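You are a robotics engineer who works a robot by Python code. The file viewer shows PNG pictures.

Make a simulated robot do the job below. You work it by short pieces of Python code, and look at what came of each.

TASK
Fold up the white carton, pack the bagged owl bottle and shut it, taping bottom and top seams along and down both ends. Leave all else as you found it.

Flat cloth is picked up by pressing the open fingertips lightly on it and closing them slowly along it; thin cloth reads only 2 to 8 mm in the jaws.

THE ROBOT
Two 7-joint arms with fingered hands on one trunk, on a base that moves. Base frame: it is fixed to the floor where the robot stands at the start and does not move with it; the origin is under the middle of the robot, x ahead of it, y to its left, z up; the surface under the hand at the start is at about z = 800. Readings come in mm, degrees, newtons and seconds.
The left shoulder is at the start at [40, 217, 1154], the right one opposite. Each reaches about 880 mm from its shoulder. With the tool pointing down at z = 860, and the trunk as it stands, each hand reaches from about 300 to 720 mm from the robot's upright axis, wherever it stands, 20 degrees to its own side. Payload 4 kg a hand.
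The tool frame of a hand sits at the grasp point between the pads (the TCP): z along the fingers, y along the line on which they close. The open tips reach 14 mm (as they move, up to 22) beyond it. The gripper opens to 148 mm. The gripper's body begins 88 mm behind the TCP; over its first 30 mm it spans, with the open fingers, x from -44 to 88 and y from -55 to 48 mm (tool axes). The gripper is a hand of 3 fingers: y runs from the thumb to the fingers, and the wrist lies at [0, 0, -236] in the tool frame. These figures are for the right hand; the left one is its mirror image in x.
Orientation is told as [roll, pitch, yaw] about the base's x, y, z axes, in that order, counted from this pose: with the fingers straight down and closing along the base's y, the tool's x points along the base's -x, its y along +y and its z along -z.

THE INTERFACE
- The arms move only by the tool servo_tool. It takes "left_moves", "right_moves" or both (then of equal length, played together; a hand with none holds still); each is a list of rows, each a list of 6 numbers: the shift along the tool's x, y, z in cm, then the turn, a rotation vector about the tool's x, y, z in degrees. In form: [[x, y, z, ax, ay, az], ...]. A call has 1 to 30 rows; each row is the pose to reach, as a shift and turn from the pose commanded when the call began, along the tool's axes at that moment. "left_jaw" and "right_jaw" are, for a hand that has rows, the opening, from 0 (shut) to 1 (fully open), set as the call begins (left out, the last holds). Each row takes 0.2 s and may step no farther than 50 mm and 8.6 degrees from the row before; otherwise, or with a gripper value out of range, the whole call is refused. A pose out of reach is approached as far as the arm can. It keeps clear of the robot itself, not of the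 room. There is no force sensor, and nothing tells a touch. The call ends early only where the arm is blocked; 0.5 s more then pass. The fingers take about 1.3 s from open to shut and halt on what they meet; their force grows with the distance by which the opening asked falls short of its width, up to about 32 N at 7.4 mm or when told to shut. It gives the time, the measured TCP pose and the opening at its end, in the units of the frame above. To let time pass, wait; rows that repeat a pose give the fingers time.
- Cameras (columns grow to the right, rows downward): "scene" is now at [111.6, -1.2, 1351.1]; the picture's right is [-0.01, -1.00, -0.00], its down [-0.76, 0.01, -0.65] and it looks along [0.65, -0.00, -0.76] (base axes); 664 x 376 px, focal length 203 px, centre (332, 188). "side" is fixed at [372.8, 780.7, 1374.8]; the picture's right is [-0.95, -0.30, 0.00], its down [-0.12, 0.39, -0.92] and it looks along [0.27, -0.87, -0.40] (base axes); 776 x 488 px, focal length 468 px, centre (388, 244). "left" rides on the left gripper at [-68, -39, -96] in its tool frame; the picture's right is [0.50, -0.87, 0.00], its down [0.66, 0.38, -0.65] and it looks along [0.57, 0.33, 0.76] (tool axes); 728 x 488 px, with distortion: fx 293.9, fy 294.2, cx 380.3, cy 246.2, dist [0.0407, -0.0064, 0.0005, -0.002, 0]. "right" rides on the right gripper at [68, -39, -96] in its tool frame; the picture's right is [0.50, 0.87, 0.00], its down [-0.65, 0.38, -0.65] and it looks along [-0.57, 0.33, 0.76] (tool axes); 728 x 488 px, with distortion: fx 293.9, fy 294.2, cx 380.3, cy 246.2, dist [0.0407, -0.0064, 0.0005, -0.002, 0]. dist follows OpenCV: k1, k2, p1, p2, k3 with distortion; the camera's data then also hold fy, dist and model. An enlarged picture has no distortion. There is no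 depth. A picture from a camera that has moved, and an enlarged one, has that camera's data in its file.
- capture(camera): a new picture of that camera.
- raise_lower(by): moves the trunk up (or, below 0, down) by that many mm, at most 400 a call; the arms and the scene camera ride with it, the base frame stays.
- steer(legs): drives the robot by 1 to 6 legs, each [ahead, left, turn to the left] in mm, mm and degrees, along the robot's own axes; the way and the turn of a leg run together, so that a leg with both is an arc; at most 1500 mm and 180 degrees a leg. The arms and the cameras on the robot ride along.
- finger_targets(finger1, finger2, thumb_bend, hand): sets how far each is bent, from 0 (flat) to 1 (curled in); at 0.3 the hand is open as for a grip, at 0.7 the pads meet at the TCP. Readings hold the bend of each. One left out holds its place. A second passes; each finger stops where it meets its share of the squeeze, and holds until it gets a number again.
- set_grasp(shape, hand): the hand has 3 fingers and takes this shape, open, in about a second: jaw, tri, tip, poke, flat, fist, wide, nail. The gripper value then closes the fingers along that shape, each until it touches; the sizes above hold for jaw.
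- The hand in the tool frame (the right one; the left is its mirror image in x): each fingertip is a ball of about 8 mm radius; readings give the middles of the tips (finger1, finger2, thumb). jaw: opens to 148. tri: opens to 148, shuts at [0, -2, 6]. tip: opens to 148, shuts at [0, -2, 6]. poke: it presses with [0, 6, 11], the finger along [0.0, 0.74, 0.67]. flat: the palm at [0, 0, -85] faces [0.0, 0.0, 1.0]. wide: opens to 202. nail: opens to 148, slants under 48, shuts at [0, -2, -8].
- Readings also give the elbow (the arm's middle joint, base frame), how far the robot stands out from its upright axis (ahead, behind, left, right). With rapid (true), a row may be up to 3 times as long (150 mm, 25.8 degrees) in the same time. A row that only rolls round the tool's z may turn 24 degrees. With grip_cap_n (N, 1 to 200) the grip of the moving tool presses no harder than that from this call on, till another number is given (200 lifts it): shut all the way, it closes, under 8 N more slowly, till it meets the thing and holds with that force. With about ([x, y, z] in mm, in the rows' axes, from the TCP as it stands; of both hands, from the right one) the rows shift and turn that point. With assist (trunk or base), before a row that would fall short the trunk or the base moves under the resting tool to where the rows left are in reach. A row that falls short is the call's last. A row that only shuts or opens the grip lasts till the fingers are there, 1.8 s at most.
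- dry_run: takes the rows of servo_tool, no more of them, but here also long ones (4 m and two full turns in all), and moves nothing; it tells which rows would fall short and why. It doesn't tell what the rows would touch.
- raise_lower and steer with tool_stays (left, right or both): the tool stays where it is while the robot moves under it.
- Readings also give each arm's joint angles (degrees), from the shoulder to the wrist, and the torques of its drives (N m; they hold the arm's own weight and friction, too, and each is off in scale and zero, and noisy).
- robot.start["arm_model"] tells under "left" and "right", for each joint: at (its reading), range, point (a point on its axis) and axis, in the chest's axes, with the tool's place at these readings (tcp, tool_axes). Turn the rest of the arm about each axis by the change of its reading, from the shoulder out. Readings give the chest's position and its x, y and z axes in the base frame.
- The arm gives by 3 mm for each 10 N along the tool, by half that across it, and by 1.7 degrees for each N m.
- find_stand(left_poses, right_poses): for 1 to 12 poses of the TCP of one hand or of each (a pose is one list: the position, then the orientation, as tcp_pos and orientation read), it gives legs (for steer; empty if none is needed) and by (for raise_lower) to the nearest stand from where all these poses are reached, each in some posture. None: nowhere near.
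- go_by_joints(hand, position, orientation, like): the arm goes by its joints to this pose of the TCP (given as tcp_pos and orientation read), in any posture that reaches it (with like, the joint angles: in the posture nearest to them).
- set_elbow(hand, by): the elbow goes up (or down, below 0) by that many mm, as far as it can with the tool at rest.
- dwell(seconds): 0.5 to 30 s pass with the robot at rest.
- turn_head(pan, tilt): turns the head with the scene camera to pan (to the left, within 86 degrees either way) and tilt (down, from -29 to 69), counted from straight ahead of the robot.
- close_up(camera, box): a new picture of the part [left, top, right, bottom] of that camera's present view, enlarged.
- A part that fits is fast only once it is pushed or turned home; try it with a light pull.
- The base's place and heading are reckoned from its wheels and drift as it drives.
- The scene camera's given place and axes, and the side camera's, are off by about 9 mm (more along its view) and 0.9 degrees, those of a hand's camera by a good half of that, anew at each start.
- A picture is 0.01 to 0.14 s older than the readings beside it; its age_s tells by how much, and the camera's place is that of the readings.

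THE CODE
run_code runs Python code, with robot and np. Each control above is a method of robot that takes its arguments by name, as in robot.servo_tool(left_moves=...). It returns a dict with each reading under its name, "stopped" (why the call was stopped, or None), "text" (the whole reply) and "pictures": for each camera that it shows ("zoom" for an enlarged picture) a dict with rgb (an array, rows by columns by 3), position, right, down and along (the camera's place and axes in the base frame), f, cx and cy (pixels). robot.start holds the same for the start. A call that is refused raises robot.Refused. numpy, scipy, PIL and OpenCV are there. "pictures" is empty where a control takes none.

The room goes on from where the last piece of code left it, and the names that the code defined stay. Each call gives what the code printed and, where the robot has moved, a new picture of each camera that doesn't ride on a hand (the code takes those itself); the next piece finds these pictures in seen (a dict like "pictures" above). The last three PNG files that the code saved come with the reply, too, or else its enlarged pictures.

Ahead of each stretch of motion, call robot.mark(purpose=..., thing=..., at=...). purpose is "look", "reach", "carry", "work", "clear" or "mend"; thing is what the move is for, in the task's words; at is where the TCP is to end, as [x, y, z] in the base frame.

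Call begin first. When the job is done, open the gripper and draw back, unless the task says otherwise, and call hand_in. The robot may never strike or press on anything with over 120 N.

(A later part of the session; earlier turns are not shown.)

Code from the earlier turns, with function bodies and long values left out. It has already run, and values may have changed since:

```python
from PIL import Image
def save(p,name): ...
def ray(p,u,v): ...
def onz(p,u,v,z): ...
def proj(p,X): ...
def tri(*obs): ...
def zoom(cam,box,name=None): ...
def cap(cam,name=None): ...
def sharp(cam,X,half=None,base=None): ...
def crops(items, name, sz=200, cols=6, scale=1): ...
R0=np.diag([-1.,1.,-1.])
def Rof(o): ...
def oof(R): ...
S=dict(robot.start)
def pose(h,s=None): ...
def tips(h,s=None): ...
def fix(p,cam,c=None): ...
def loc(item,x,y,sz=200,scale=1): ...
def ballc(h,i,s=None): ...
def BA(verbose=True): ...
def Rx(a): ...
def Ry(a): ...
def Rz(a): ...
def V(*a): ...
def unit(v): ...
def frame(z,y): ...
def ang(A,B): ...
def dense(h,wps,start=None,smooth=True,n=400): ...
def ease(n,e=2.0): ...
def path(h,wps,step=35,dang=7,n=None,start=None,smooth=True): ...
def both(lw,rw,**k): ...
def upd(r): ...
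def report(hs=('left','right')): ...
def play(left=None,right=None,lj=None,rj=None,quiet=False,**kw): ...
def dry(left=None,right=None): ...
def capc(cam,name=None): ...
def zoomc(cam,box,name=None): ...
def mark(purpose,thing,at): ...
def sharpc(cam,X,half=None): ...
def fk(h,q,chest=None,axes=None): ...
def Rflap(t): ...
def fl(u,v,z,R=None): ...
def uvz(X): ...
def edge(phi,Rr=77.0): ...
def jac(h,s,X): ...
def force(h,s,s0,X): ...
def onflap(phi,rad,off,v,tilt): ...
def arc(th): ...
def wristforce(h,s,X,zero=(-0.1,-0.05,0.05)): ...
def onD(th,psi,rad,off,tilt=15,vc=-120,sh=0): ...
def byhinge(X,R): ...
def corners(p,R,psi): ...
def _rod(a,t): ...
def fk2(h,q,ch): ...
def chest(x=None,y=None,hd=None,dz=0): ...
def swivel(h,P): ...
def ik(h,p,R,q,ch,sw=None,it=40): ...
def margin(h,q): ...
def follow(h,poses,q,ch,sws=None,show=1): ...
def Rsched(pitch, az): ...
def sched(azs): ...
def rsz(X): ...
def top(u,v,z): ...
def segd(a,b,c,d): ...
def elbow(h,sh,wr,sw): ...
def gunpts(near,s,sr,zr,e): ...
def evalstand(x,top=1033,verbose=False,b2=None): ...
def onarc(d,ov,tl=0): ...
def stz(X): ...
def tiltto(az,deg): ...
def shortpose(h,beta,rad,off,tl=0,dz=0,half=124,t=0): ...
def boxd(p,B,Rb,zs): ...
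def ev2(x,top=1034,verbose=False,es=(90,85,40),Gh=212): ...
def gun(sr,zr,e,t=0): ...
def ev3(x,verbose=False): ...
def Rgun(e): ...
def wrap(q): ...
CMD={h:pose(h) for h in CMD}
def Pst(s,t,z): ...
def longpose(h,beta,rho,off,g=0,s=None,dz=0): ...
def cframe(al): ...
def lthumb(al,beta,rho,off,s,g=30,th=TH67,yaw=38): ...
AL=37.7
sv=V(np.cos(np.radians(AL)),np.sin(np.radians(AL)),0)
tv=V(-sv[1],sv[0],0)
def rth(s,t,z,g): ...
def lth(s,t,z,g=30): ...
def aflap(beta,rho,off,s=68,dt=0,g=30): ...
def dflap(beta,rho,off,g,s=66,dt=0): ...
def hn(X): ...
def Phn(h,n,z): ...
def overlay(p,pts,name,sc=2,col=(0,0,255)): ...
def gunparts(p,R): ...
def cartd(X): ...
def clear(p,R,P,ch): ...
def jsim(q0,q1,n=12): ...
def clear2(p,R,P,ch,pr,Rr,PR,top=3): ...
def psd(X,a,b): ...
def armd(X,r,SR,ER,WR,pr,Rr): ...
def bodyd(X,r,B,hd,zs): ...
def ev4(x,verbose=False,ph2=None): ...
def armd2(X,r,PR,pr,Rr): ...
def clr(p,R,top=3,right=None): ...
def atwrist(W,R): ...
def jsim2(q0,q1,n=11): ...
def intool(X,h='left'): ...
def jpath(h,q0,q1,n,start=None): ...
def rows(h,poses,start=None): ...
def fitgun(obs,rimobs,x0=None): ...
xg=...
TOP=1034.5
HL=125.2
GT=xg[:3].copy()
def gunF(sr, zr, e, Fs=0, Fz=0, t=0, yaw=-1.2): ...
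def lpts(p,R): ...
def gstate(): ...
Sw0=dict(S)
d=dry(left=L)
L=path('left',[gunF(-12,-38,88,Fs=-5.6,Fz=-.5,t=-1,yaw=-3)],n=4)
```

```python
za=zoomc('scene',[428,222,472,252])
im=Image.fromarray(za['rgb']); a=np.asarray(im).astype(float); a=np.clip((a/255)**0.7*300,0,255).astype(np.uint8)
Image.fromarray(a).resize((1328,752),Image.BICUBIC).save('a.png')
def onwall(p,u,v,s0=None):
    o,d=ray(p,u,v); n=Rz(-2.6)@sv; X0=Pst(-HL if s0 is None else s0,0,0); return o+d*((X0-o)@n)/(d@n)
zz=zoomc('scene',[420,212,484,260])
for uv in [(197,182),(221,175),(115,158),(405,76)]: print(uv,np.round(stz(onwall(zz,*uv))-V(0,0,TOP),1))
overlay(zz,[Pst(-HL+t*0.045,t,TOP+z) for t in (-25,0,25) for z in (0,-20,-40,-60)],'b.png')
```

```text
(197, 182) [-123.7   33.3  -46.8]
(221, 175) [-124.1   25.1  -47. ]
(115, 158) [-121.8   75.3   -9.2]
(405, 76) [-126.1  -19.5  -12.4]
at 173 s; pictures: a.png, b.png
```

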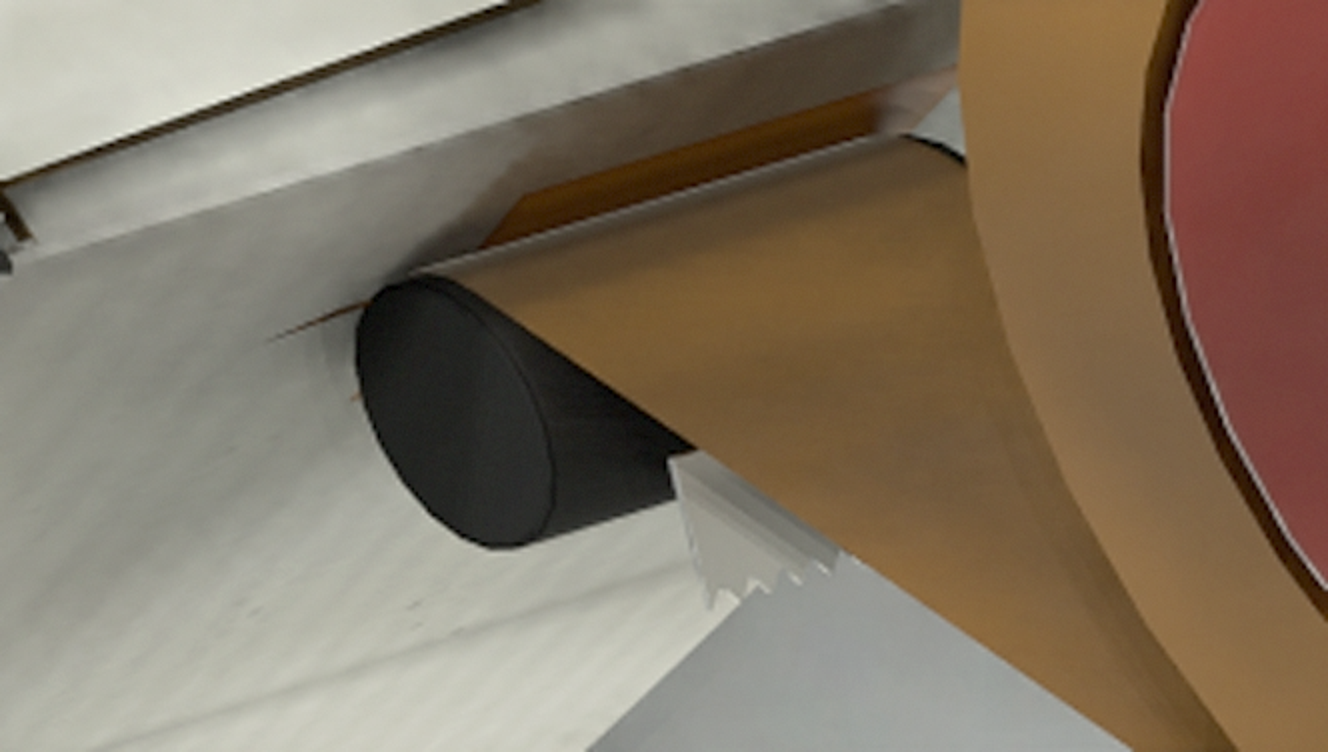

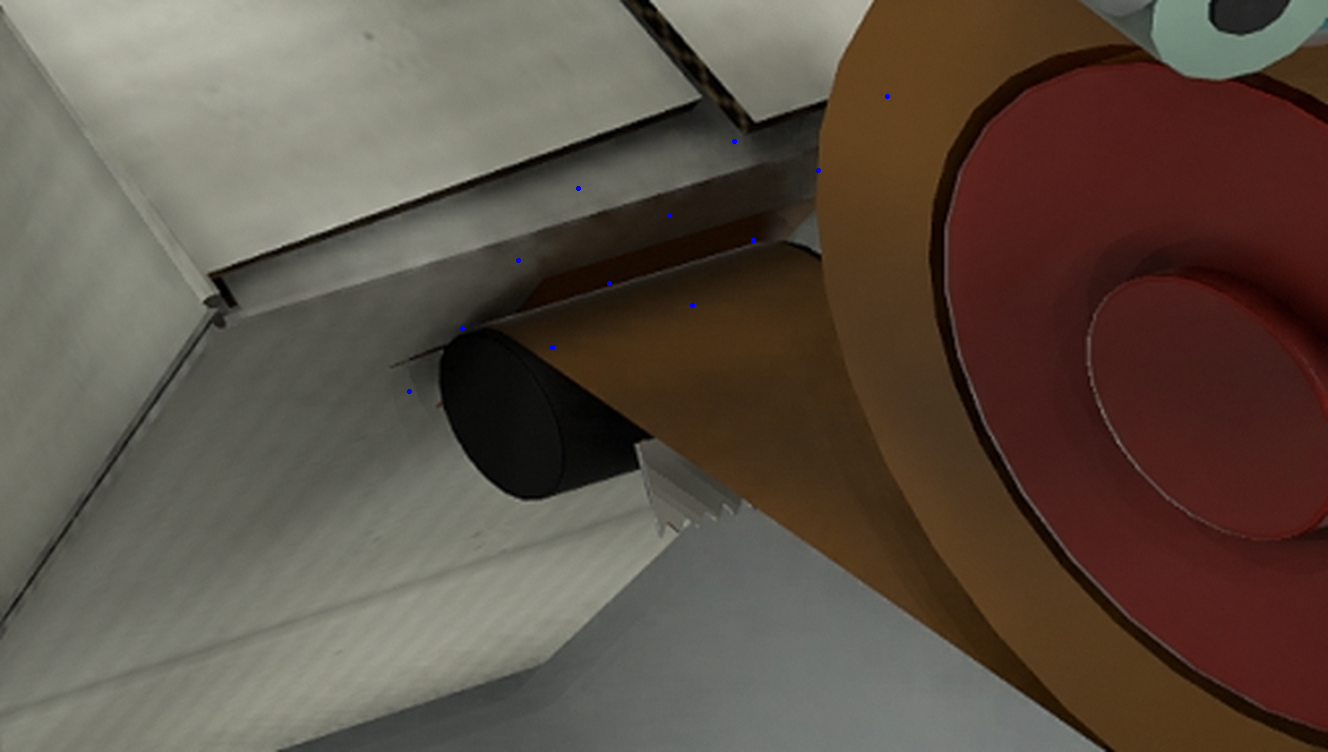

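```python
for s0 in (-125.2,-128):
    print('s0',s0)
    for nm,uv in [('strip top left',(522/2,197/2)),('strip top right',(955/2,70/2)),('low corner',(352/2,399/2)),('line end',(268/2,341/2)),('top edge',(500/2,128/2))]: print(nm,np.round(stz(onwall(za,*uv,s0=s0))-V(0,0,TOP),1))
    print('roller face',np.round(stz(onwall(za,455/2,412/2,s0=s0-12))-V(0,0,TOP),1))
l5=capc('left'); zc=zoomc('scene',[425,190,555,285],'a.png'); save(l5,'b.png')
```

```text
s0 -125.2
strip top left [-124.5   15.4  -31. ]
strip top right [-126.6  -31.3  -31.8]
low corner [-124.5   15.1  -70.8]
line end [-123.6   34.3  -48. ]
top edge [-124.    26.3  -12.9]
roller face [-136.1   25.   -44.8]
s0 -128
strip top left [-127.    21.4  -22.9]
strip top right [-129.1  -24.3  -23.7]
low corner [-127.    21.2  -62. ]
line end [-126.2   40.   -39.6]
top edge [-126.5   32.2   -5.1]
roller face [-138.6   31.4  -35.8]
at 173 s; pictures: a.png, b.png
```

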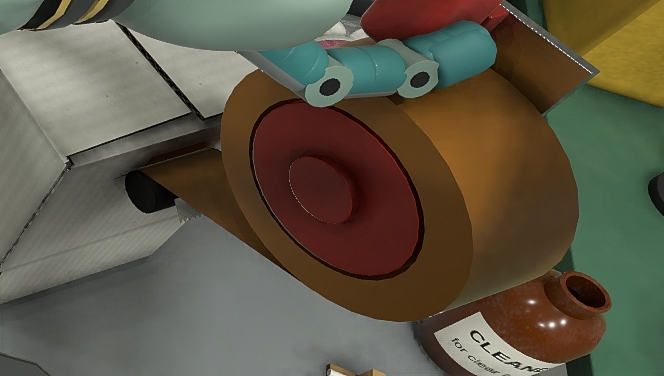

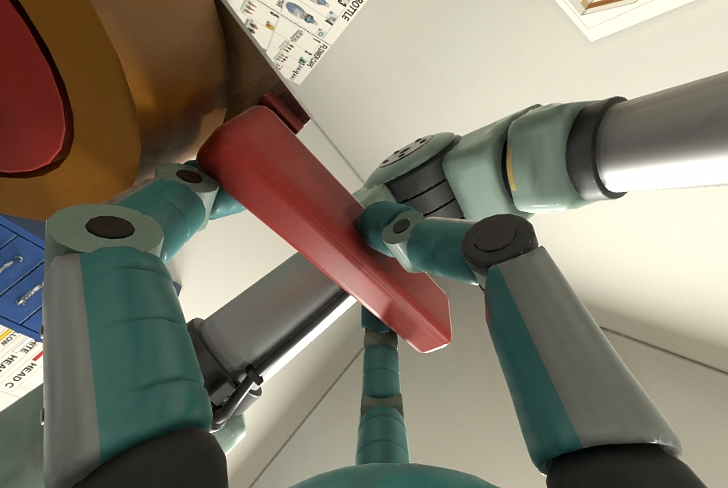

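```python
def F_(N,th): th=np.radians(th); return dict(Fs=-N*np.cos(th),Fz=N*np.sin(th))
w=[gunF(-12,-20,88,Fs=-5.6,Fz=-.5,t=-2,yaw=-3),gunF(-12,-5,88,Fs=-5.6,Fz=-.5,t=-2,yaw=-3),gunF(-10,2,87,t=-2,yaw=-2.5,**F_(6.3,35)),gunF(-6,6,86,t=-2,yaw=-2,**F_(7,48)),gunF(-1,11,85,t=-2,yaw=-1.5,**F_(7.5,65)),gunF(6,12,84,Fs=-1.2,Fz=8.5,t=-2,yaw=-1),gunF(24,12,83,Fs=-.8,Fz=9,t=-2,yaw=-.5)]
for p,R in w: print(np.round(stz(p),1),np.round(stz(p+R@GT)+V(HL,0,-TOP),1),clr(p,R,4)[1:])
L=path('left',w,step=7,dang=1.6,smooth=False); print(len(L))
d=dry(left=L)
if 'every row is in reach' in d['text']:
    mark('work','tape gun on the bottom seam',w[-1][0])
    play(left=L); gstate(); print(force('left',S,Sw0,pose('left')[0]+pose('left')[1]@GT))
    za=zoomc('scene',[410,180,510,265],'a.png'); l5=capc('left','b.png'); zb=zoomc('side',[400,170,500,270],'c.png')
```

```text
[-137.9    4.1 1244.6] [39.7 -2.  -8.8] [('up', 27), ('elb', 54), ('fore', 57)]
[-137.9    4.1 1259.6] [39.7 -2.   6.2] [('up', 29), ('fore', 54), ('elb', 55)]
[-132.1    3.2 1263.2] [34.6 -2.   7.5] [('up', 33), ('fore', 49), ('elb', 54)]
[-124.3    2.5 1265.7] [33.7 -2.   8.5] [('up', 39), ('fore', 43), ('elb', 54)]
[-116.1    1.8 1268.2] [24.7 -2.   9.2] [('fore', 37), ('up', 46), ('elb', 55)]
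[-106.3    1.3 1266.3] [13.5 -2.   6.8] [('fore', 29), ('hand', 49), ('up', 52)]
[ -84.6    1.3 1265.5] [28.7 -2.   6.2] [('fore', 16), ('hand', 29), ('cam', 53)]
20
every row is in reach
left fingertips at the last pose, as now bent (base frame): [[497.0, -86.0, 1231.0], [522.0, -76.0, 1315.0], [534.0, -59.0, 1266.0]]
left tcp [ 534.4  -59.2 1267.1] err [-3.1 -0.8  1.6] rot err [-0.7  0.5 -0. ] gap 41.6 J [98, 8, -86, 124, 26, -47, 18] elbow [ 405.  418. 1283.]
roller (rigid) sr,t,zr [22.4 -1.8  8. ] e 83.3 tips [[-43.6, 39.7, 5.7], [45.0, 31.3, 5.6], [-0.0, 2.7, 0.4]] dy -8.4
(array([-1.9, -2.1,  2.7]), [1.01, -0.44, 0.41, -1.55, 0.39, -0.08, 0.09])
at 177 s; pictures: scene, side, a.png, b.png, c.png
```

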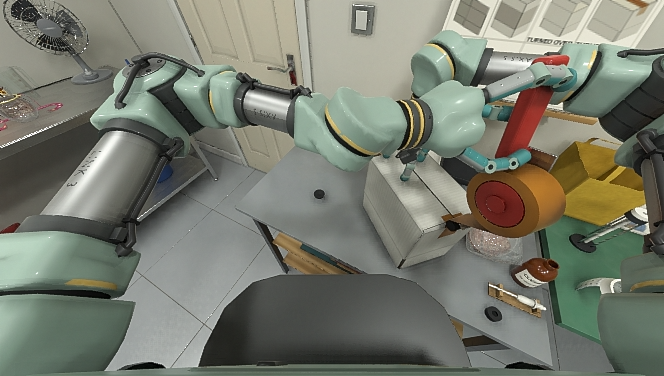

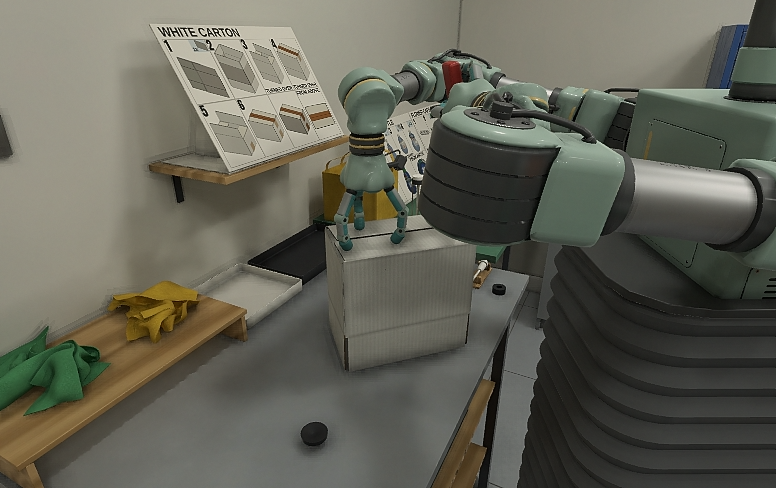

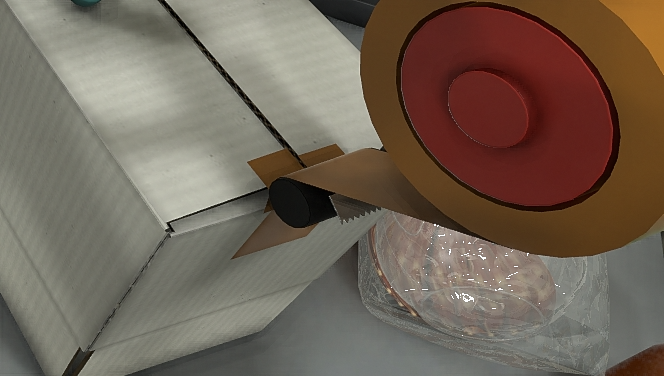

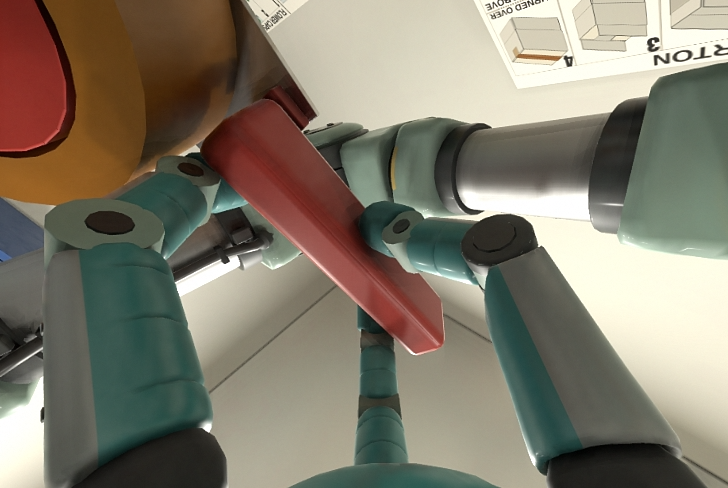

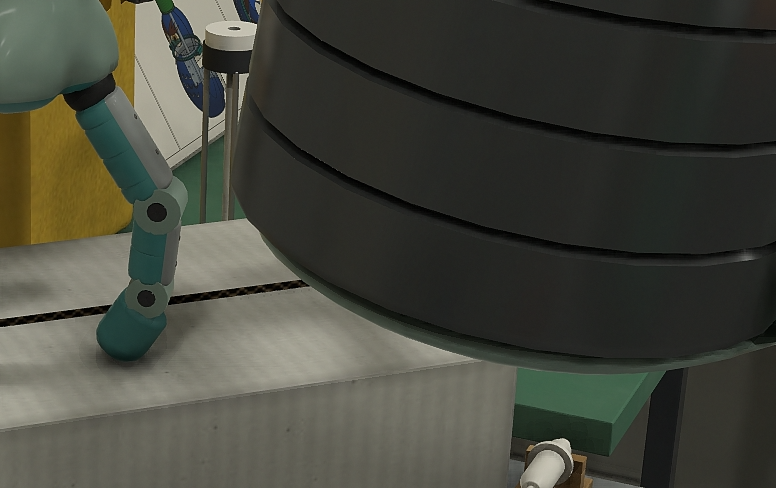

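```python
x=fitgun([(za,'roller',289,203,1),(za,'hub',488,108,1),(l5,'pc',316,115,1),(l5,'b1',417,352,.7)],[(za,361,60),(za,470,212),(za,590,257),(l5,80,206),(l5,140,40)],x0=xg)
p,R=pose('left'); print('roller',np.round(stz(p+R@x[:3])+V(HL,0,-TOP),1))
print('tape on top',[np.round(stz(onz(za,*uv,1036))+V(HL,0,0),1) for uv in [(248,162),(335,144),(266,187)]])
print('tail',[np.round(stz(onwall(za,*uv,s0=-128))-V(0,0,TOP),1) for uv in [(231,260),(305,236)]])
```

```text
[-225.9    6.3   20.6    3.1    3.9   -4.5] [ 1.5  0.6  0.8 -1.2 -1.  -0.6  0.6  0.3  0.7  1.5  0.8  0.3  0.8  3.1
  0.5  0.4  1.2  0.4  1.   0.7]
roller [-5.8 -0.4  9.9]
tape on top [array([  21. ,   22.8, 1036. ]), array([  15.3,  -25.5, 1036. ]), array([   6.3,   23.8, 1036. ])]
tail [array([-127.1,   20.4,  -63.4]), array([-129.1,  -25.3,  -61.4])]
at 177 s; pictures: none, as the robot has not moved
```

```python
w=[gunF(32,12,85,Fs=-.8,Fz=9,t=-1.5,yaw=-.5),gunF(39,12,87,Fs=-.8,Fz=10,t=-1.5,yaw=-.5)]
L=path('left',w,n=4)
play(left=L); gstate(); print(force('left',S,Sw0,pose('left')[0]+pose('left')[1]@GT))
za=zoomc('scene',[410,170,510,255],'a.png'); l5=capc('left','b.png')
```

```text
left tcp [ 534.3  -57.8 1269. ] err [-2.3  0.5  4.1] rot err [-1.1  1.   0. ] gap 41.6 J [99, 9, -87, 124, 26, -47, 17] elbow [ 404.  420. 1284.]
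roller (rigid) sr,t,zr [31.2 -0.6  9.5] e 85.3 tips [[-42.6, 40.5, 5.3], [45.4, 29.9, 5.2], [-0.0, 2.7, 0.4]] dy -10.6
(array([-1.8, -3.4,  3.6]), [1.16, -0.7, 0.23, -1.07, 0.27, 0.06, -0.03])
at 178 s; pictures: scene, side, a.png, b.png
```

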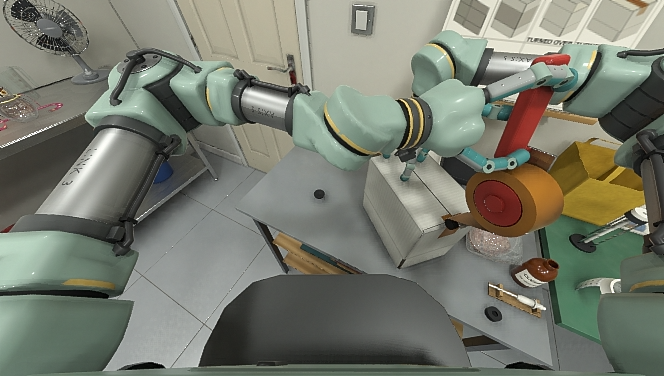

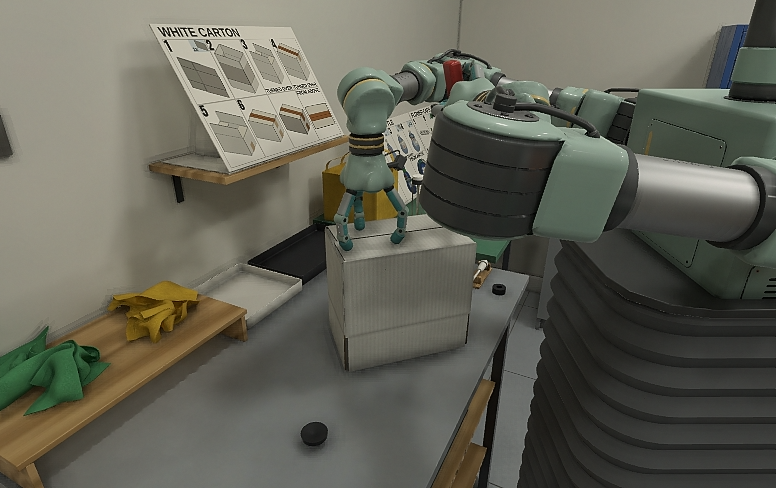

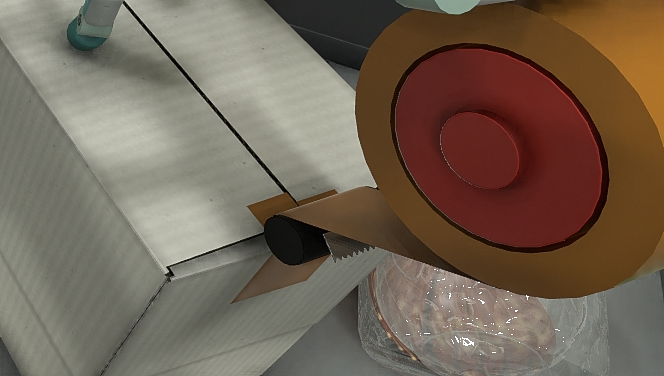

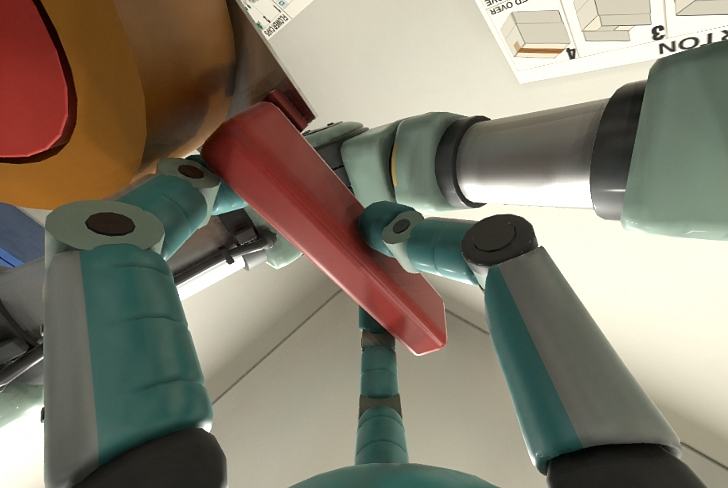

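```python
p,R=CMD['left']
play(left=[(p+V(0,0,3),R),(p+V(0,0,5.5),R),(p+V(0,0,5.5),R)]); gstate()
za=zoomc('scene',[410,170,510,255],'a.png'); l5=capc('left','b.png')
```

```text
left tcp [ 536.   -56.  1271.1] err [-0.6  2.3  0.7] rot err [-0.1  0.  -0.3] gap 40.2 J [100, 9, -87, 124, 27, -47, 16] elbow [ 400.  416. 1296.]
roller (rigid) sr,t,zr [39.   0.5 11.5] e 86.7 tips [[-44.1, 35.8, 5.7], [44.2, 34.9, 4.6], [0.0, 2.7, 0.4]] dy -0.9
at 179 s; pictures: scene, side, a.png, b.png
```

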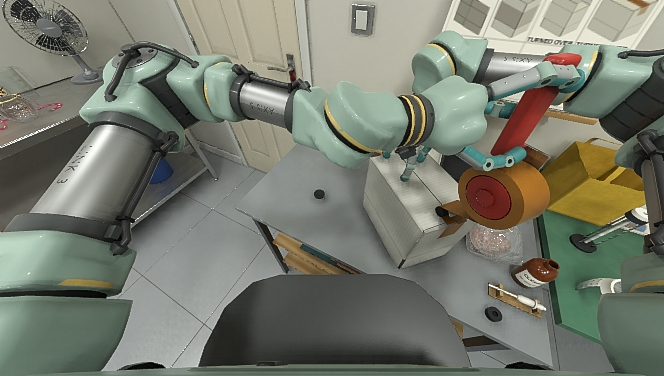

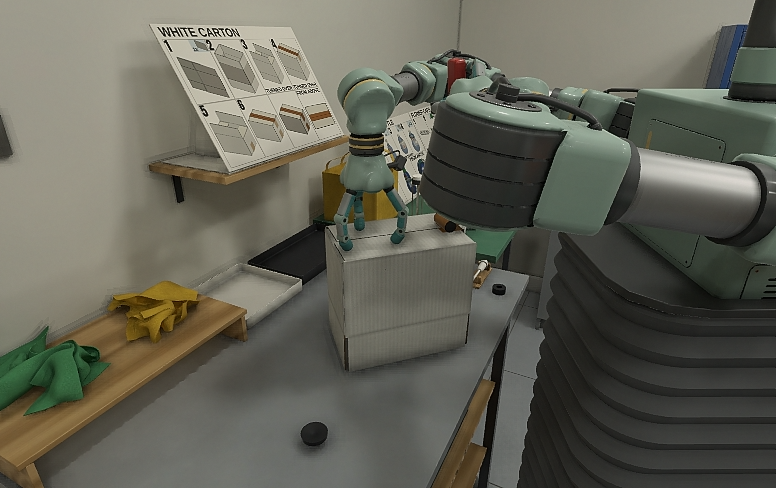

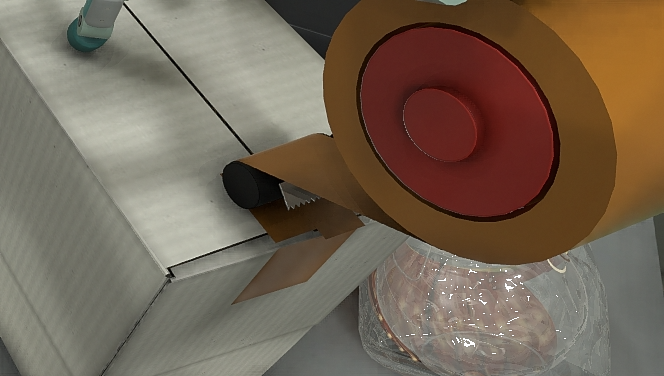

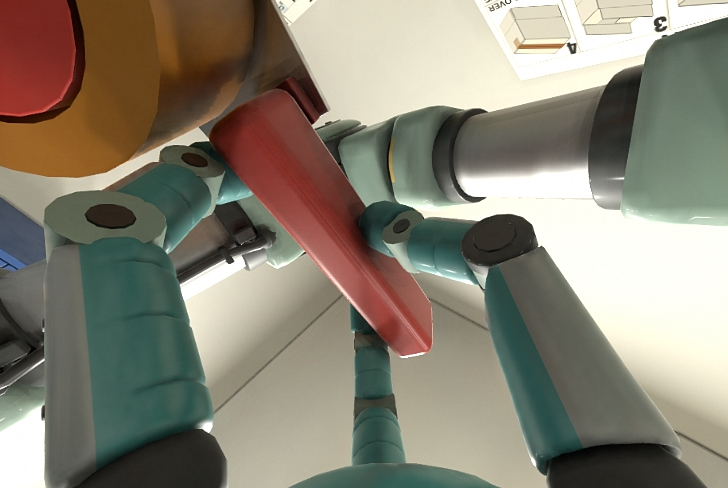

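```python
THc=V(0,-8,6)
def rthc(s,t,z,g):
    R=tiltto(AL-90,g)@Rz(AL)@R0; return (Pst(s,t,z)-R@THc,R)
Sr1=dict(S)
p,R=CMD['left']
pr,Rr=CMD['right']
play(left=[(p+V(0,0,-3.5),R),(p+V(0,0,-7),R),(p+V(0,0,-7),R),(p+V(0,0,-7),R),(p+V(0,0,-7),R)],right=[(pr,Rr),(pr,Rr),(pr+V(0,0,6),Rr),(pr+V(0,0,14),Rr),(pr+V(0,0,22)-3*tv,Rr)]); gstate()
print(force('left',S,Sw0,pose('left')[0]+pose('left')[1]@GT))
Sr0=dict(S); print('right was',force('right',Sr1,Sr0,pose('right')[0]))
print([np.round(stz(x),1) for x in tips('right')])
za=zoomc('scene',[380,140,510,255],'a.png'); zb=zoomc('side',[315,190,495,300],'b.png')
```

```text
left tcp [ 534.5  -55.5 1269.3] err [-2.1  2.8  5.9] rot err [-0.4 -0.1  0.1] gap 38.9 J [99, 9, -87, 124, 26, -47, 16] elbow [ 406.  418. 1289.]
right tcp [ 652.6   38.2 1066.1] err [-1.2 -0.5  0.1] rot err [-0.1  0.1 -0.1] gap 84.3 J [106, 37, -101, 97, -111, 106, 95] elbow [ 554. -226. 1310.]
roller (rigid) sr,t,zr [37.6  0.5  9.7] e 86.6 tips [[-43.1, 35.7, 5.6], [45.0, 34.6, 4.9], [0.4, 4.2, -0.6]] dy -1.1
(array([ 0.2, -1.8, 12.2]), [1.02, -0.41, 0.41, -1.51, 0.33, 0.1, -0.01])
right was (array([-0.2, -0.1,  7.9]), [-0.08, -0.08, 0.16, 0.34, -0.08, 0.03, 0.01])
[array([  21.2,   33.6, 1059.9]), array([ 109.2,   31.8, 1060.2]), array([  65.4,  -42.6, 1059.8])]
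at 182 s; pictures: scene, side, a.png, b.png
```

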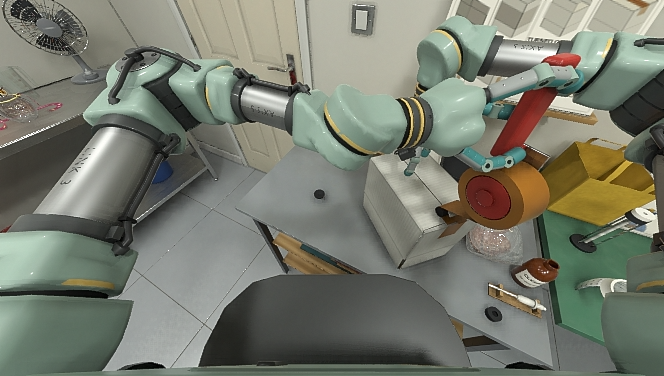

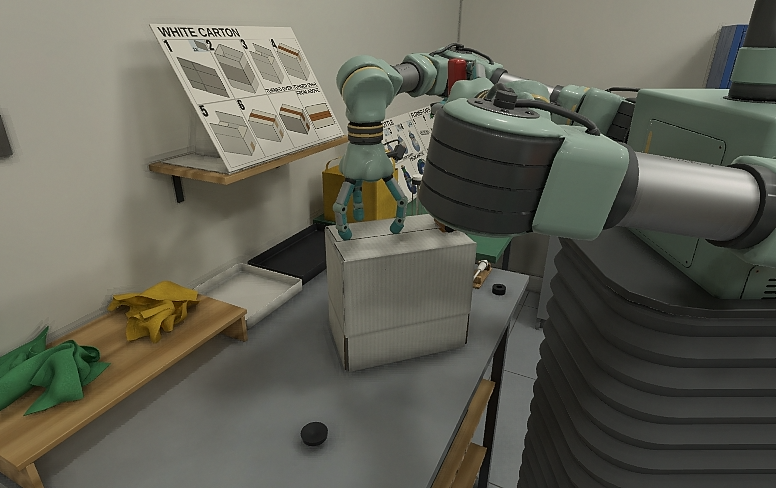

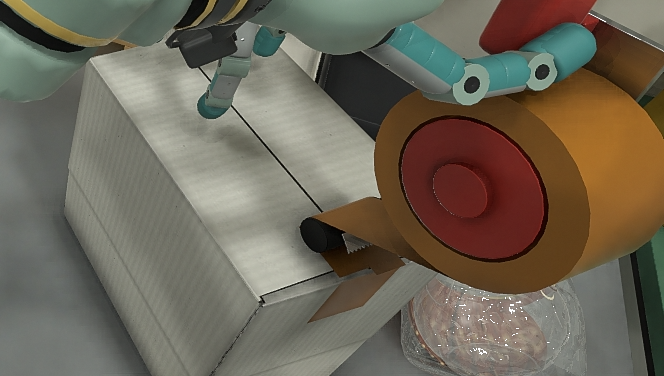

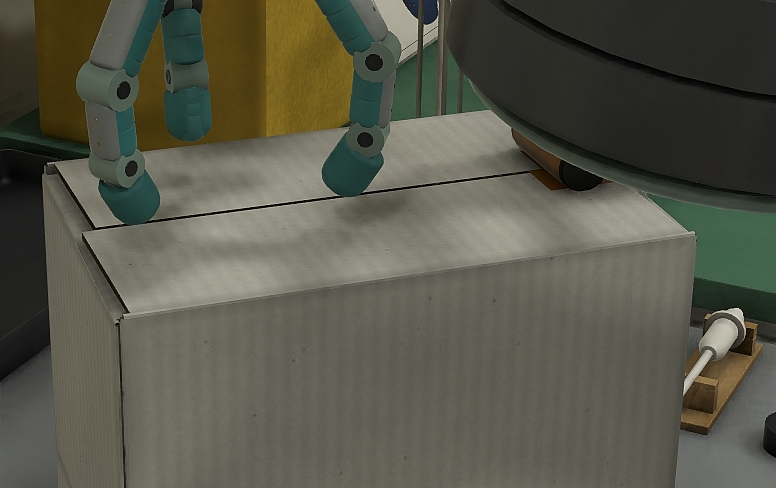

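```python
CMD['right']=(CMD['right'][0]+V(-1.2,-.5,0),CMD['right'][1])
rw=[rthc(58,-40,1062,15),rthc(50,-58,1052,30),rthc(50,-58,1035,30)]
Rr_=path('right',rw,step=18,dang=6); print(len(Rr_))
mark('work','far long flap of the white carton',rw[-1][0])
play(right=Rr_,rj=0.0)
print([np.round(stz(x),1) for x in tips('right')],force('right',S,Sr0,tips('right')[2]))
top=[gunF(sr,10.5,e,Fs=-1,Fz=Fz,t=-1,yaw=-.5) for sr,e,Fz in [(60,80,9.5),(100,70,9),(140,62,8.5),(180,55,8.5),(215,49,8),(241,45,8)]]
HE=2*HL
endw=[gunF(244,11,44,Fs=0,Fz=1.5),gunF(HE+5,9,42,Fs=.8,Fz=.8),gunF(HE+12,-2,41,Fs=1.2,Fz=0,yaw=-2),gunF(HE+12,-10,40,Fs=5.8,Fz=0,yaw=-2.5),gunF(HE+12,-35,40,Fs=5.8,Fz=.5,yaw=-2.5),gunF(HE+12,-62,40,Fs=5.8,Fz=.5,yaw=-2.5),gunF(HE+12,-62,58,Fs=4,Fz=.5,yaw=-2.5)]
SL=chest()[0]+chest()[1]@V(35.1,217.1,0.9)
for p,R in top+endw: print(np.round(stz(p)),round(np.linalg.norm(p-236*R[:,2]-SL)),[c for c in clr(p,R,4) if c[0]!='cart'][:2])
d=dry(left=path('left',top,n=16)+endw)
za=zoomc('scene',[380,120,520,255],'a.png')
```

```text
8
right tcp [ 679.3  -22.1 1047.4] err [ 1.5 -2.2  3.2] rot err [ 0.  -0.2 -0.3] gap 20.4 J [94, 50, -93, 79, -90, 103, 67] elbow [ 535. -297. 1251.]
[array([  33.3,  -45.8, 1047.1]), array([  69.8,  -43.9, 1048.1]), array([  49.7,  -62.1, 1041.3])] (array([ 3.5, -3.9,  8. ]), [-0.26, 1.06, 0.31, 0.66, 0.05, -0.14, 0.09])
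[ -37.    2. 1263.] 394 [('hand', 50), ('cam', 89)]
[  42.    2. 1256.] 445 [('hand', 14), ('cam', 76)]
[ 111.    2. 1246.] 497 [('hand', -9), ('cam', 79)]
[ 176.    2. 1233.] 549 [('hand', -10), ('cam', 95)]
[ 231.    1. 1220.] 595 [('hand', 7), ('cam', 120)]
[ 269.    1. 1210.] 628 [('hand', 26), ('wall', 113)]
[ 273.    0. 1209.] 636 [('hand', 9), ('wall', 101)]
[ 289.   -0. 1201.] 650 [('hand', 11), ('wall', 87)]
[ 298.   -3. 1187.] 663 [('hand', 13), ('wall', 76)]
[ 295.   -5. 1175.] 665 [('hand', -3), ('wall', 71)]
[ 295.   -5. 1149.] 668 [('hand', 6), ('wall', 71)]
[ 295.   -5. 1122.] 672 [('hand', 20), ('wall', 71)]
[ 243.   -3. 1166.] 619 [('hand', -4), ('cam', 119)]
left hand would fall short: row 19, 20, 21, 22, 23 (row 19: the arm is stretched; short by 18.0 mm and 3.0 degrees; another posture of the arm reaches the last pose; with assist the robot looks for a place from which the rows are in reach)
left fingertips at the last pose, as now bent (base frame): [[752.0, 107.0, 1161.0], [806.0, 137.0, 1224.0], [796.0, 138.0, 1170.0]]
at 184 s; pictures: scene, side, a.png
```

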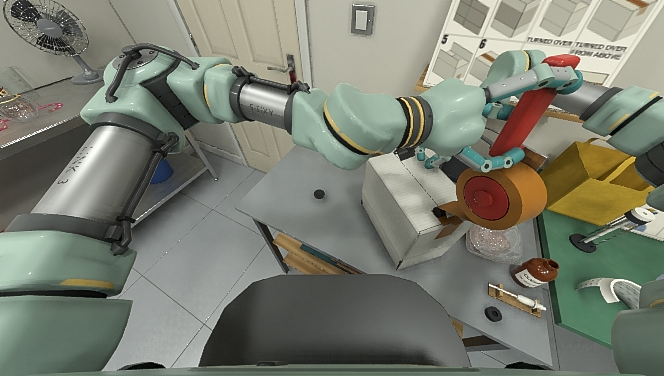

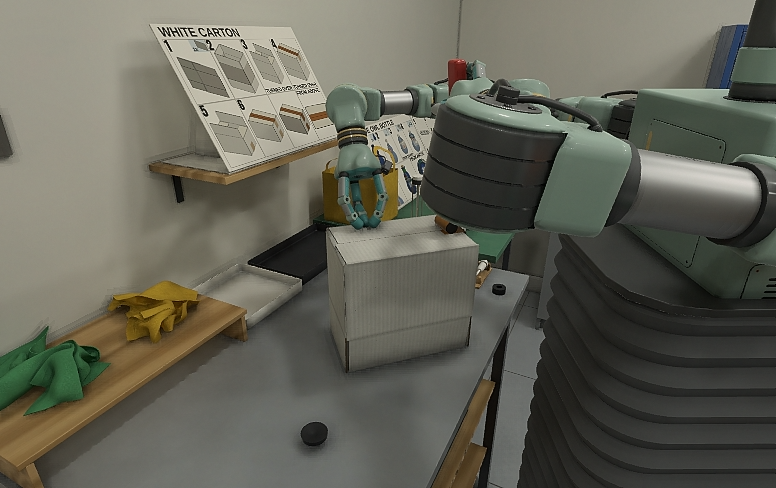

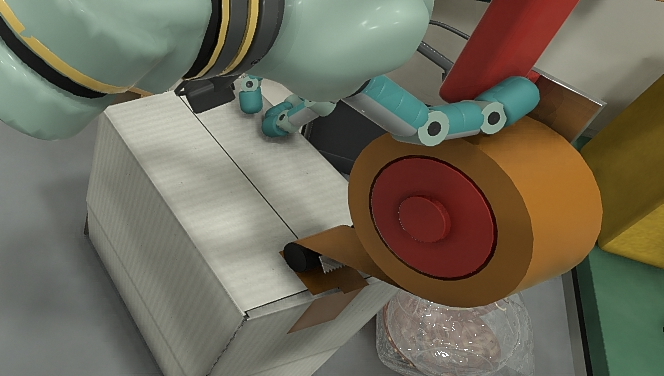

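```python
zb=zoomc('side',[315,195,495,380],'b.png'); rr=capc('right','c.png')
print(S['right_bend'],[np.round(intool(x,'right'),1) for x in tips('right')])
```

```text
[0.64, 0.62, 0.67] [array([16.6,  9.3,  5.6]), array([-19.9,  11.6,   5.9]), array([ 0.1, -7.7,  2.6])]
at 184 s; pictures: b.png, c.png
```

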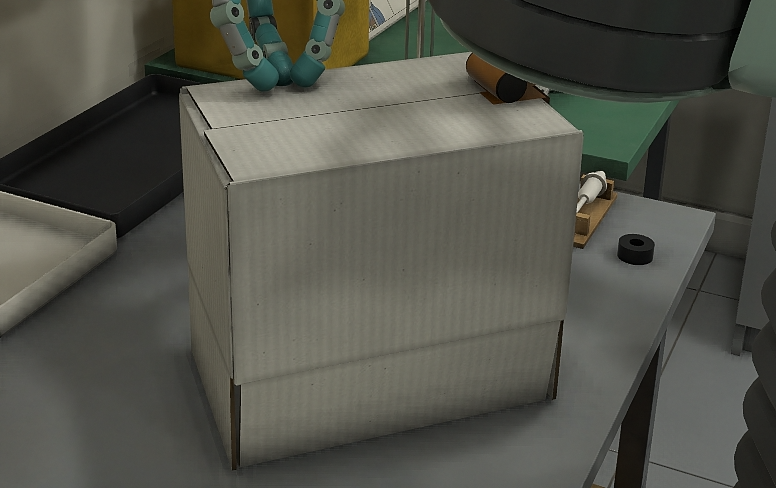

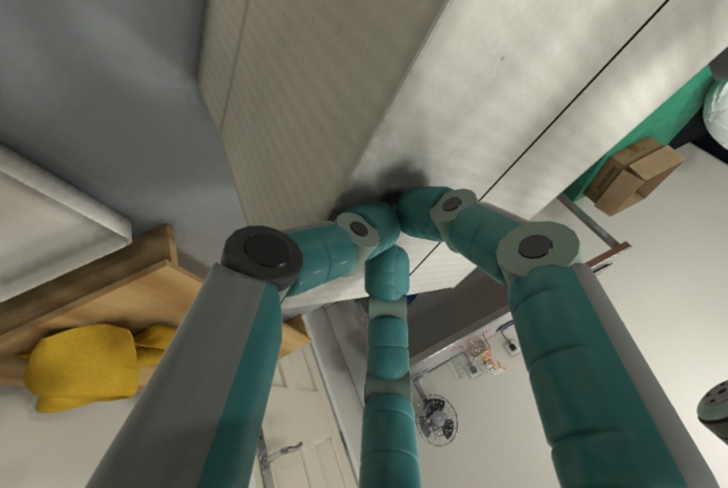

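```python
for nm,X in [('seam far',onz(zb,208,129,1033)),('seam near',onz(zb,478,94,1033)),('seam rr1',onz(rr,668,0,1033)),('seam rr2',onz(rr,412,273,1033)),('seam scene',onz(za,193,113,1033)),('seam scene2',onz(za,286,232,1033)),('AC',onz(zb,229,185,1031)),('AB',onz(zb,582,132,1031)),('CD',onz(zb,181,88,1031)),('AC low',onz(zb,234,383,882)),('AB low',onz(zb,568,319,882)),('A foot C',onz(zb,239,467,801)),('A foot B',onz(zb,549,401,801)),('roller face',onz(zb,510,88,1044))]: print(nm,np.round(stz(X),1))
print(stz(tri((zb,510,88),(za,296,257))[0]),tri((zb,510,88),(za,296,257))[1])
```

```text
seam far [ 121.4    7.1 1033. ]
seam near [ -80.    10.2 1033. ]
seam rr1 [ -56.3    6.1 1033. ]
seam rr2 [  97.8    6.9 1033. ]
seam scene [  87.8    7.6 1033. ]
seam scene2 [ -67.    12.9 1033. ]
AC [ 128.8   90.3 1031. ]
AB [-120.3   91.  1031. ]
CD [ 121.2  -76.3 1031. ]
AC low [130.1  89.5 882. ]
AB low [-121.2   94.   882. ]
A foot C [125.7  77.4 801. ]
A foot B [-118.9   81.6  801. ]
roller face [ -94.6   31.5 1044. ]
[ -95.2   29.7 1043.5] [0.3, 0.3]
at 184 s; pictures: none, as the robot has not moved
```

```python
pr,Rr=CMD['right']
play(right=path('right',[(pr-8*tv,Rr)],n=3))
print([np.round(stz(x),1) for x in tips('right')]); gstate()
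b=S['robot x, y, heading']
for dh,fw in [(-10,0),(-13,0),(-16,0),(-10,15)]:
    B=V(b[0],b[1],0)+Rz(b[2])@V(fw,0,0); SL=B+Rz(b[2]+dh)@V(40,217,0)+V(0,0,1228); SR=B+Rz(b[2]+dh)@V(40,-217,0)+V(0,0,1228)
    print(dh,fw,[round(np.linalg.norm(p-236*R[:,2]-SL)) for p,R in [CMD['left']]+endw],round(np.linalg.norm(pr-236*Rr[:,2]-SR)))
zb=zoomc('side',[315,195,495,380],'b.png')
```

```text
right tcp [ 682.9  -26.9 1046.7] err [ 0.2 -0.7  2.5] rot err [ 0.2  0.  -0.2] gap 0.0 J [95, 50, -94, 77, -90, 104, 65] elbow [ 534. -296. 1249.]
[array([  44.7,  -53.5, 1044.5]), array([  55.2,  -54.4, 1044.3]), array([  49.1,  -60.3, 1043.1])]
roller (rigid) sr,t,zr [35.8 -1.3 10.3] e 86.6 tips [[-43.1, 35.7, 5.6], [45.0, 34.6, 4.9], [0.4, 4.2, -0.6]] dy -1.1
-10 0 [333, 595, 609, 622, 624, 627, 631, 578] 577
-13 0 [323, 583, 598, 611, 613, 616, 620, 566] 588
-16 0 [312, 572, 587, 600, 602, 605, 609, 555] 599
-10 15 [323, 580, 595, 608, 610, 612, 617, 563] 562
at 186 s; pictures: scene, side, b.png
```

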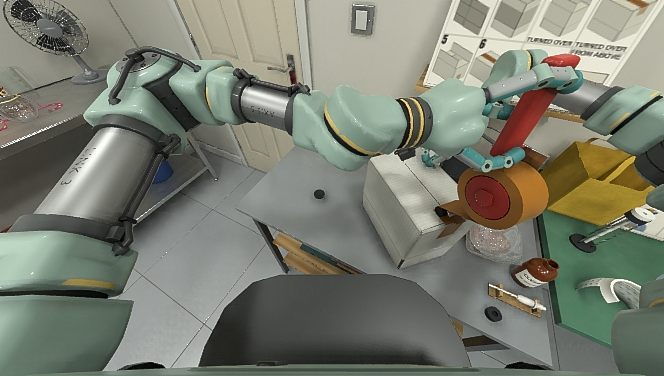

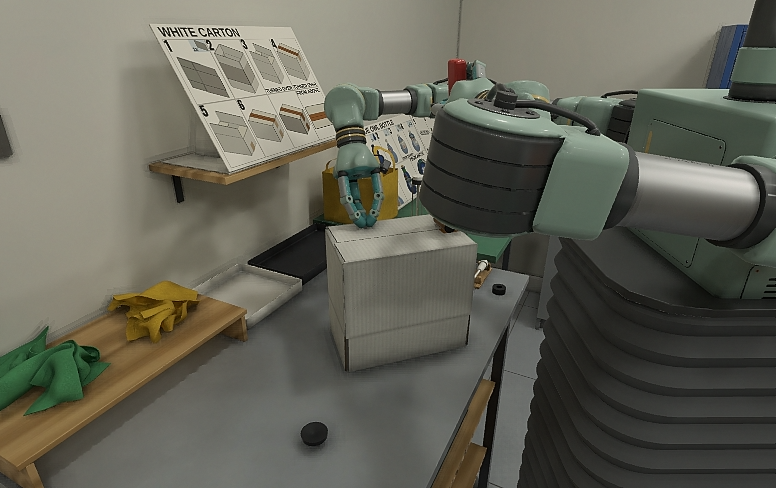

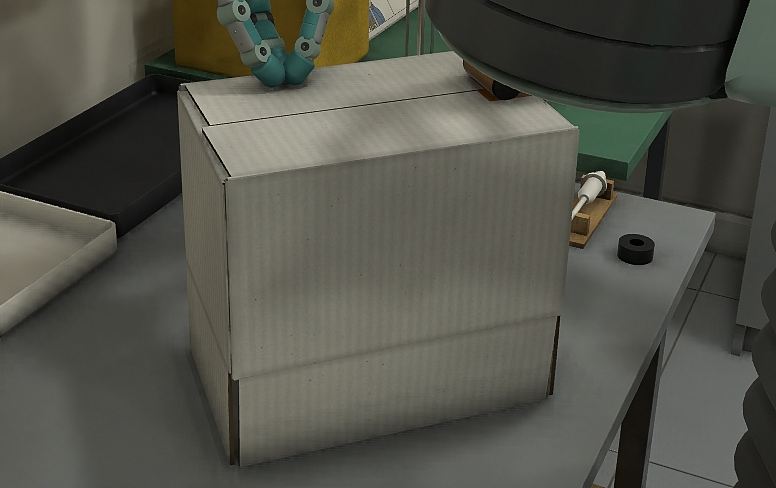

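```python
mark('work','tape gun on the bottom seam',CMD['left'][0])
r=robot.steer(legs=[[0,0,-12]],tool_stays='both'); upd(r)
print(r['stopped'],S['robot x, y, heading'],S['chest position']); report(); gstate()
print([np.round(stz(x),1) for x in tips('right')])
zb=zoomc('side',[315,195,495,380],'b.png'); za=zoomc('scene',[330,130,480,265],'a.png'); rr=capc('right','c.png')
```

```text
None [103.2, 61.5, 6.9] [106.9, 60.1, 1228.1]
left tcp [ 533.5  -59.  1268.9] err [-3.1 -0.7  5.5] rot err [-0.6 -0.2 -0.2] gap 39.0 J [100, 20, -87, 133, 29, -59, 21] elbow [ 452.  412. 1287.]
right tcp [ 682.   -26.3 1047. ] err [-0.7 -0.1  2.8] rot err [ 0.4  0.  -0.2] gap 0.0 J [94, 30, -95, 62, -90, 108, 56] elbow [ 514. -268. 1249.]
roller (rigid) sr,t,zr [34.6 -2.3  9.3] e 86.6 tips [[-42.3, 35.0, 4.8], [44.4, 35.4, 4.7], [0.4, 4.2, -0.6]] dy 0.4
[array([  44.4,  -52.4, 1044.8]), array([  54.9,  -53.4, 1044.6]), array([  50.,  -60., 1044.])]
at 188 s; pictures: scene, side, b.png, a.png, c.png
```

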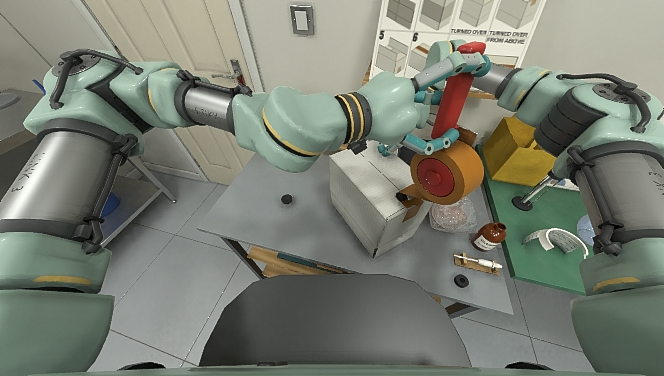

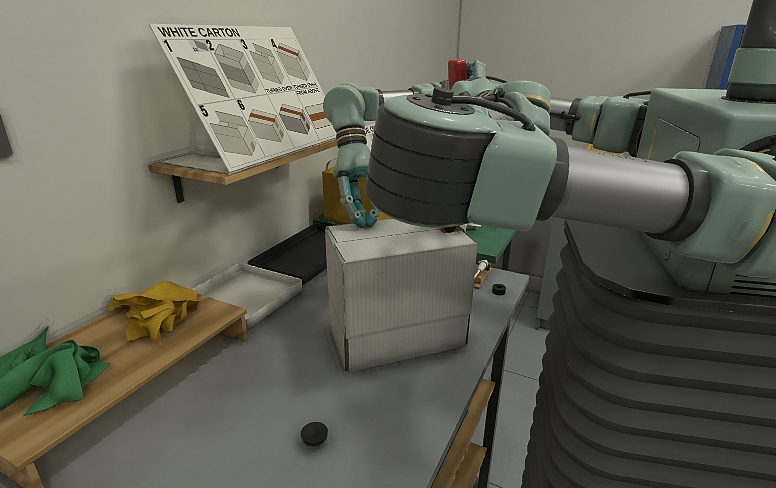

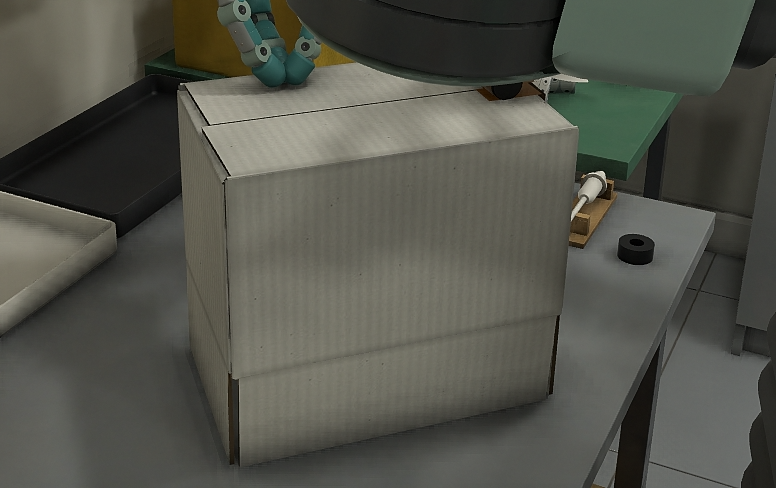

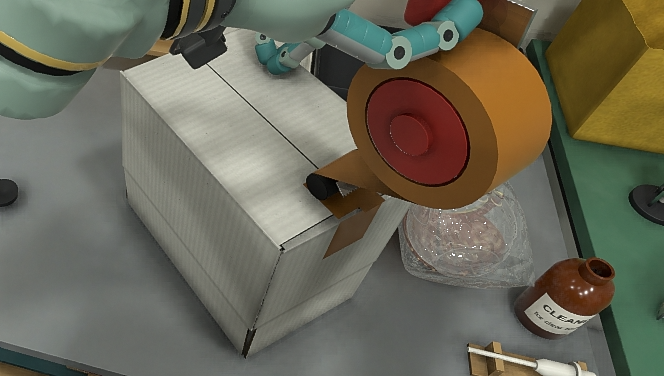

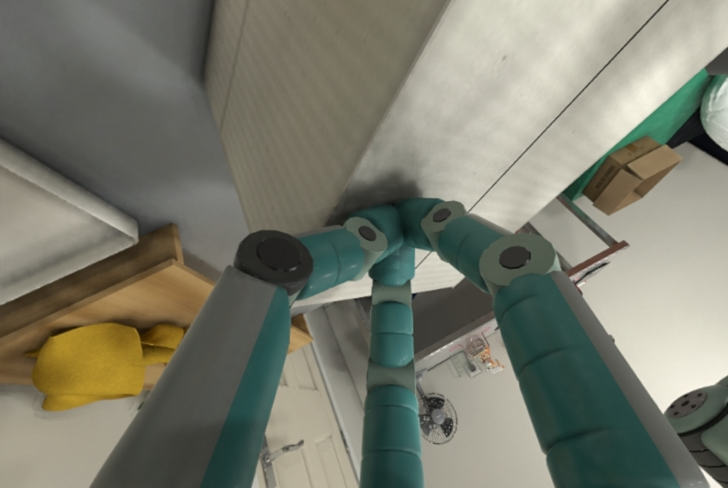

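```python
for nm,X in [('seam rr1',onz(rr,668,0,1033)),('seam rr2',onz(rr,417,265,1033)),('seam scene',onz(za,211,65,1033)),('seam scene2',onz(za,317,168,1033)),('AC',onz(za,121,72,1031)),('AB',onz(za,281,249,1031)),('side seam',onz(zb,207,126,1033))]: print(nm,np.round(stz(X),1))
top=[gunF(sr,10,e,Fs=-1,Fz=Fz,t=1,yaw=-.5) for sr,e,Fz in [(60,80,10),(100,70,9.5),(140,62,9),(180,55,8.5),(215,49,8),(241,45,8)]]
endw=[gunF(244,11,44,Fs=0,Fz=1.5,t=1),gunF(HE+5,9,42,Fs=.8,Fz=.8,t=1),gunF(HE+12,-2,41,Fs=1.2,Fz=0,yaw=-2,t=1),gunF(HE+12,-10,40,Fs=5.8,Fz=0,yaw=-2.5,t=1),gunF(HE+12,-35,40,Fs=5.8,Fz=.5,yaw=-2.5,t=1),gunF(HE+12,-62,40,Fs=5.8,Fz=.5,yaw=-2.5,t=1),gunF(HE+12,-62,58,Fs=4,Fz=.5,yaw=-2.5,t=1)]
L=path('left',top,step=16); print(len(L))
d=dry(left=L+endw)
if 'every row is in reach' in d['text']:
    mark('work','tape gun on the bottom seam',top[-1][0])
    pr,Rr=CMD['right']
    k=len(L)//2
    play(left=L[:k],right=[(pr+V(0,0,-1.5),Rr),(pr+V(0,0,-3),Rr)]); gstate()
    za=zoomc('scene',[320,110,470,245],'a.png'); zb=zoomc('side',[315,195,495,380],'b.png'); rr=capc('right','c.png')
```

```text
seam rr1 [ -58.8   -0.7 1033. ]
seam rr2 [  87.7   -2.  1033. ]
seam scene [  86.1   -2.5 1033. ]
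seam scene2 [ -75.1    1.  1033. ]
AC [ 127.8   81.9 1031. ]
AB [-121.2   82.  1031. ]
side seam [ 120.8    2.  1033. ]
25
every row is in reach
left fingertips at the last pose, as now bent (base frame): [[752.0, 106.0, 1163.0], [805.0, 135.0, 1227.0], [795.0, 136.0, 1172.0]]
left tcp [ 671.9   51.5 1252.7] err [-0.4  2.4  3.5] rot err [-1.2  0.4 -0.4] gap 40.2 J [95, 34, -90, 109, 26, -13, 8] elbow [ 411.  499. 1260.]
right tcp [ 682.4  -26.5 1046.8] err [-0.3 -0.3  5.6] rot err [ 0.8  0.1 -0.1] gap 0.0 J [94, 31, -94, 62, -90, 108, 55] elbow [ 512. -273. 1250.]
roller (rigid) sr,t,zr [150.1   1.    2.4] e 70.7 tips [[-43.7, 37.7, 5.4], [46.7, 33.1, 5.5], [0.4, 4.2, -0.6]] dy -4.6
at 191 s; pictures: scene, side, a.png, b.png, c.png
```

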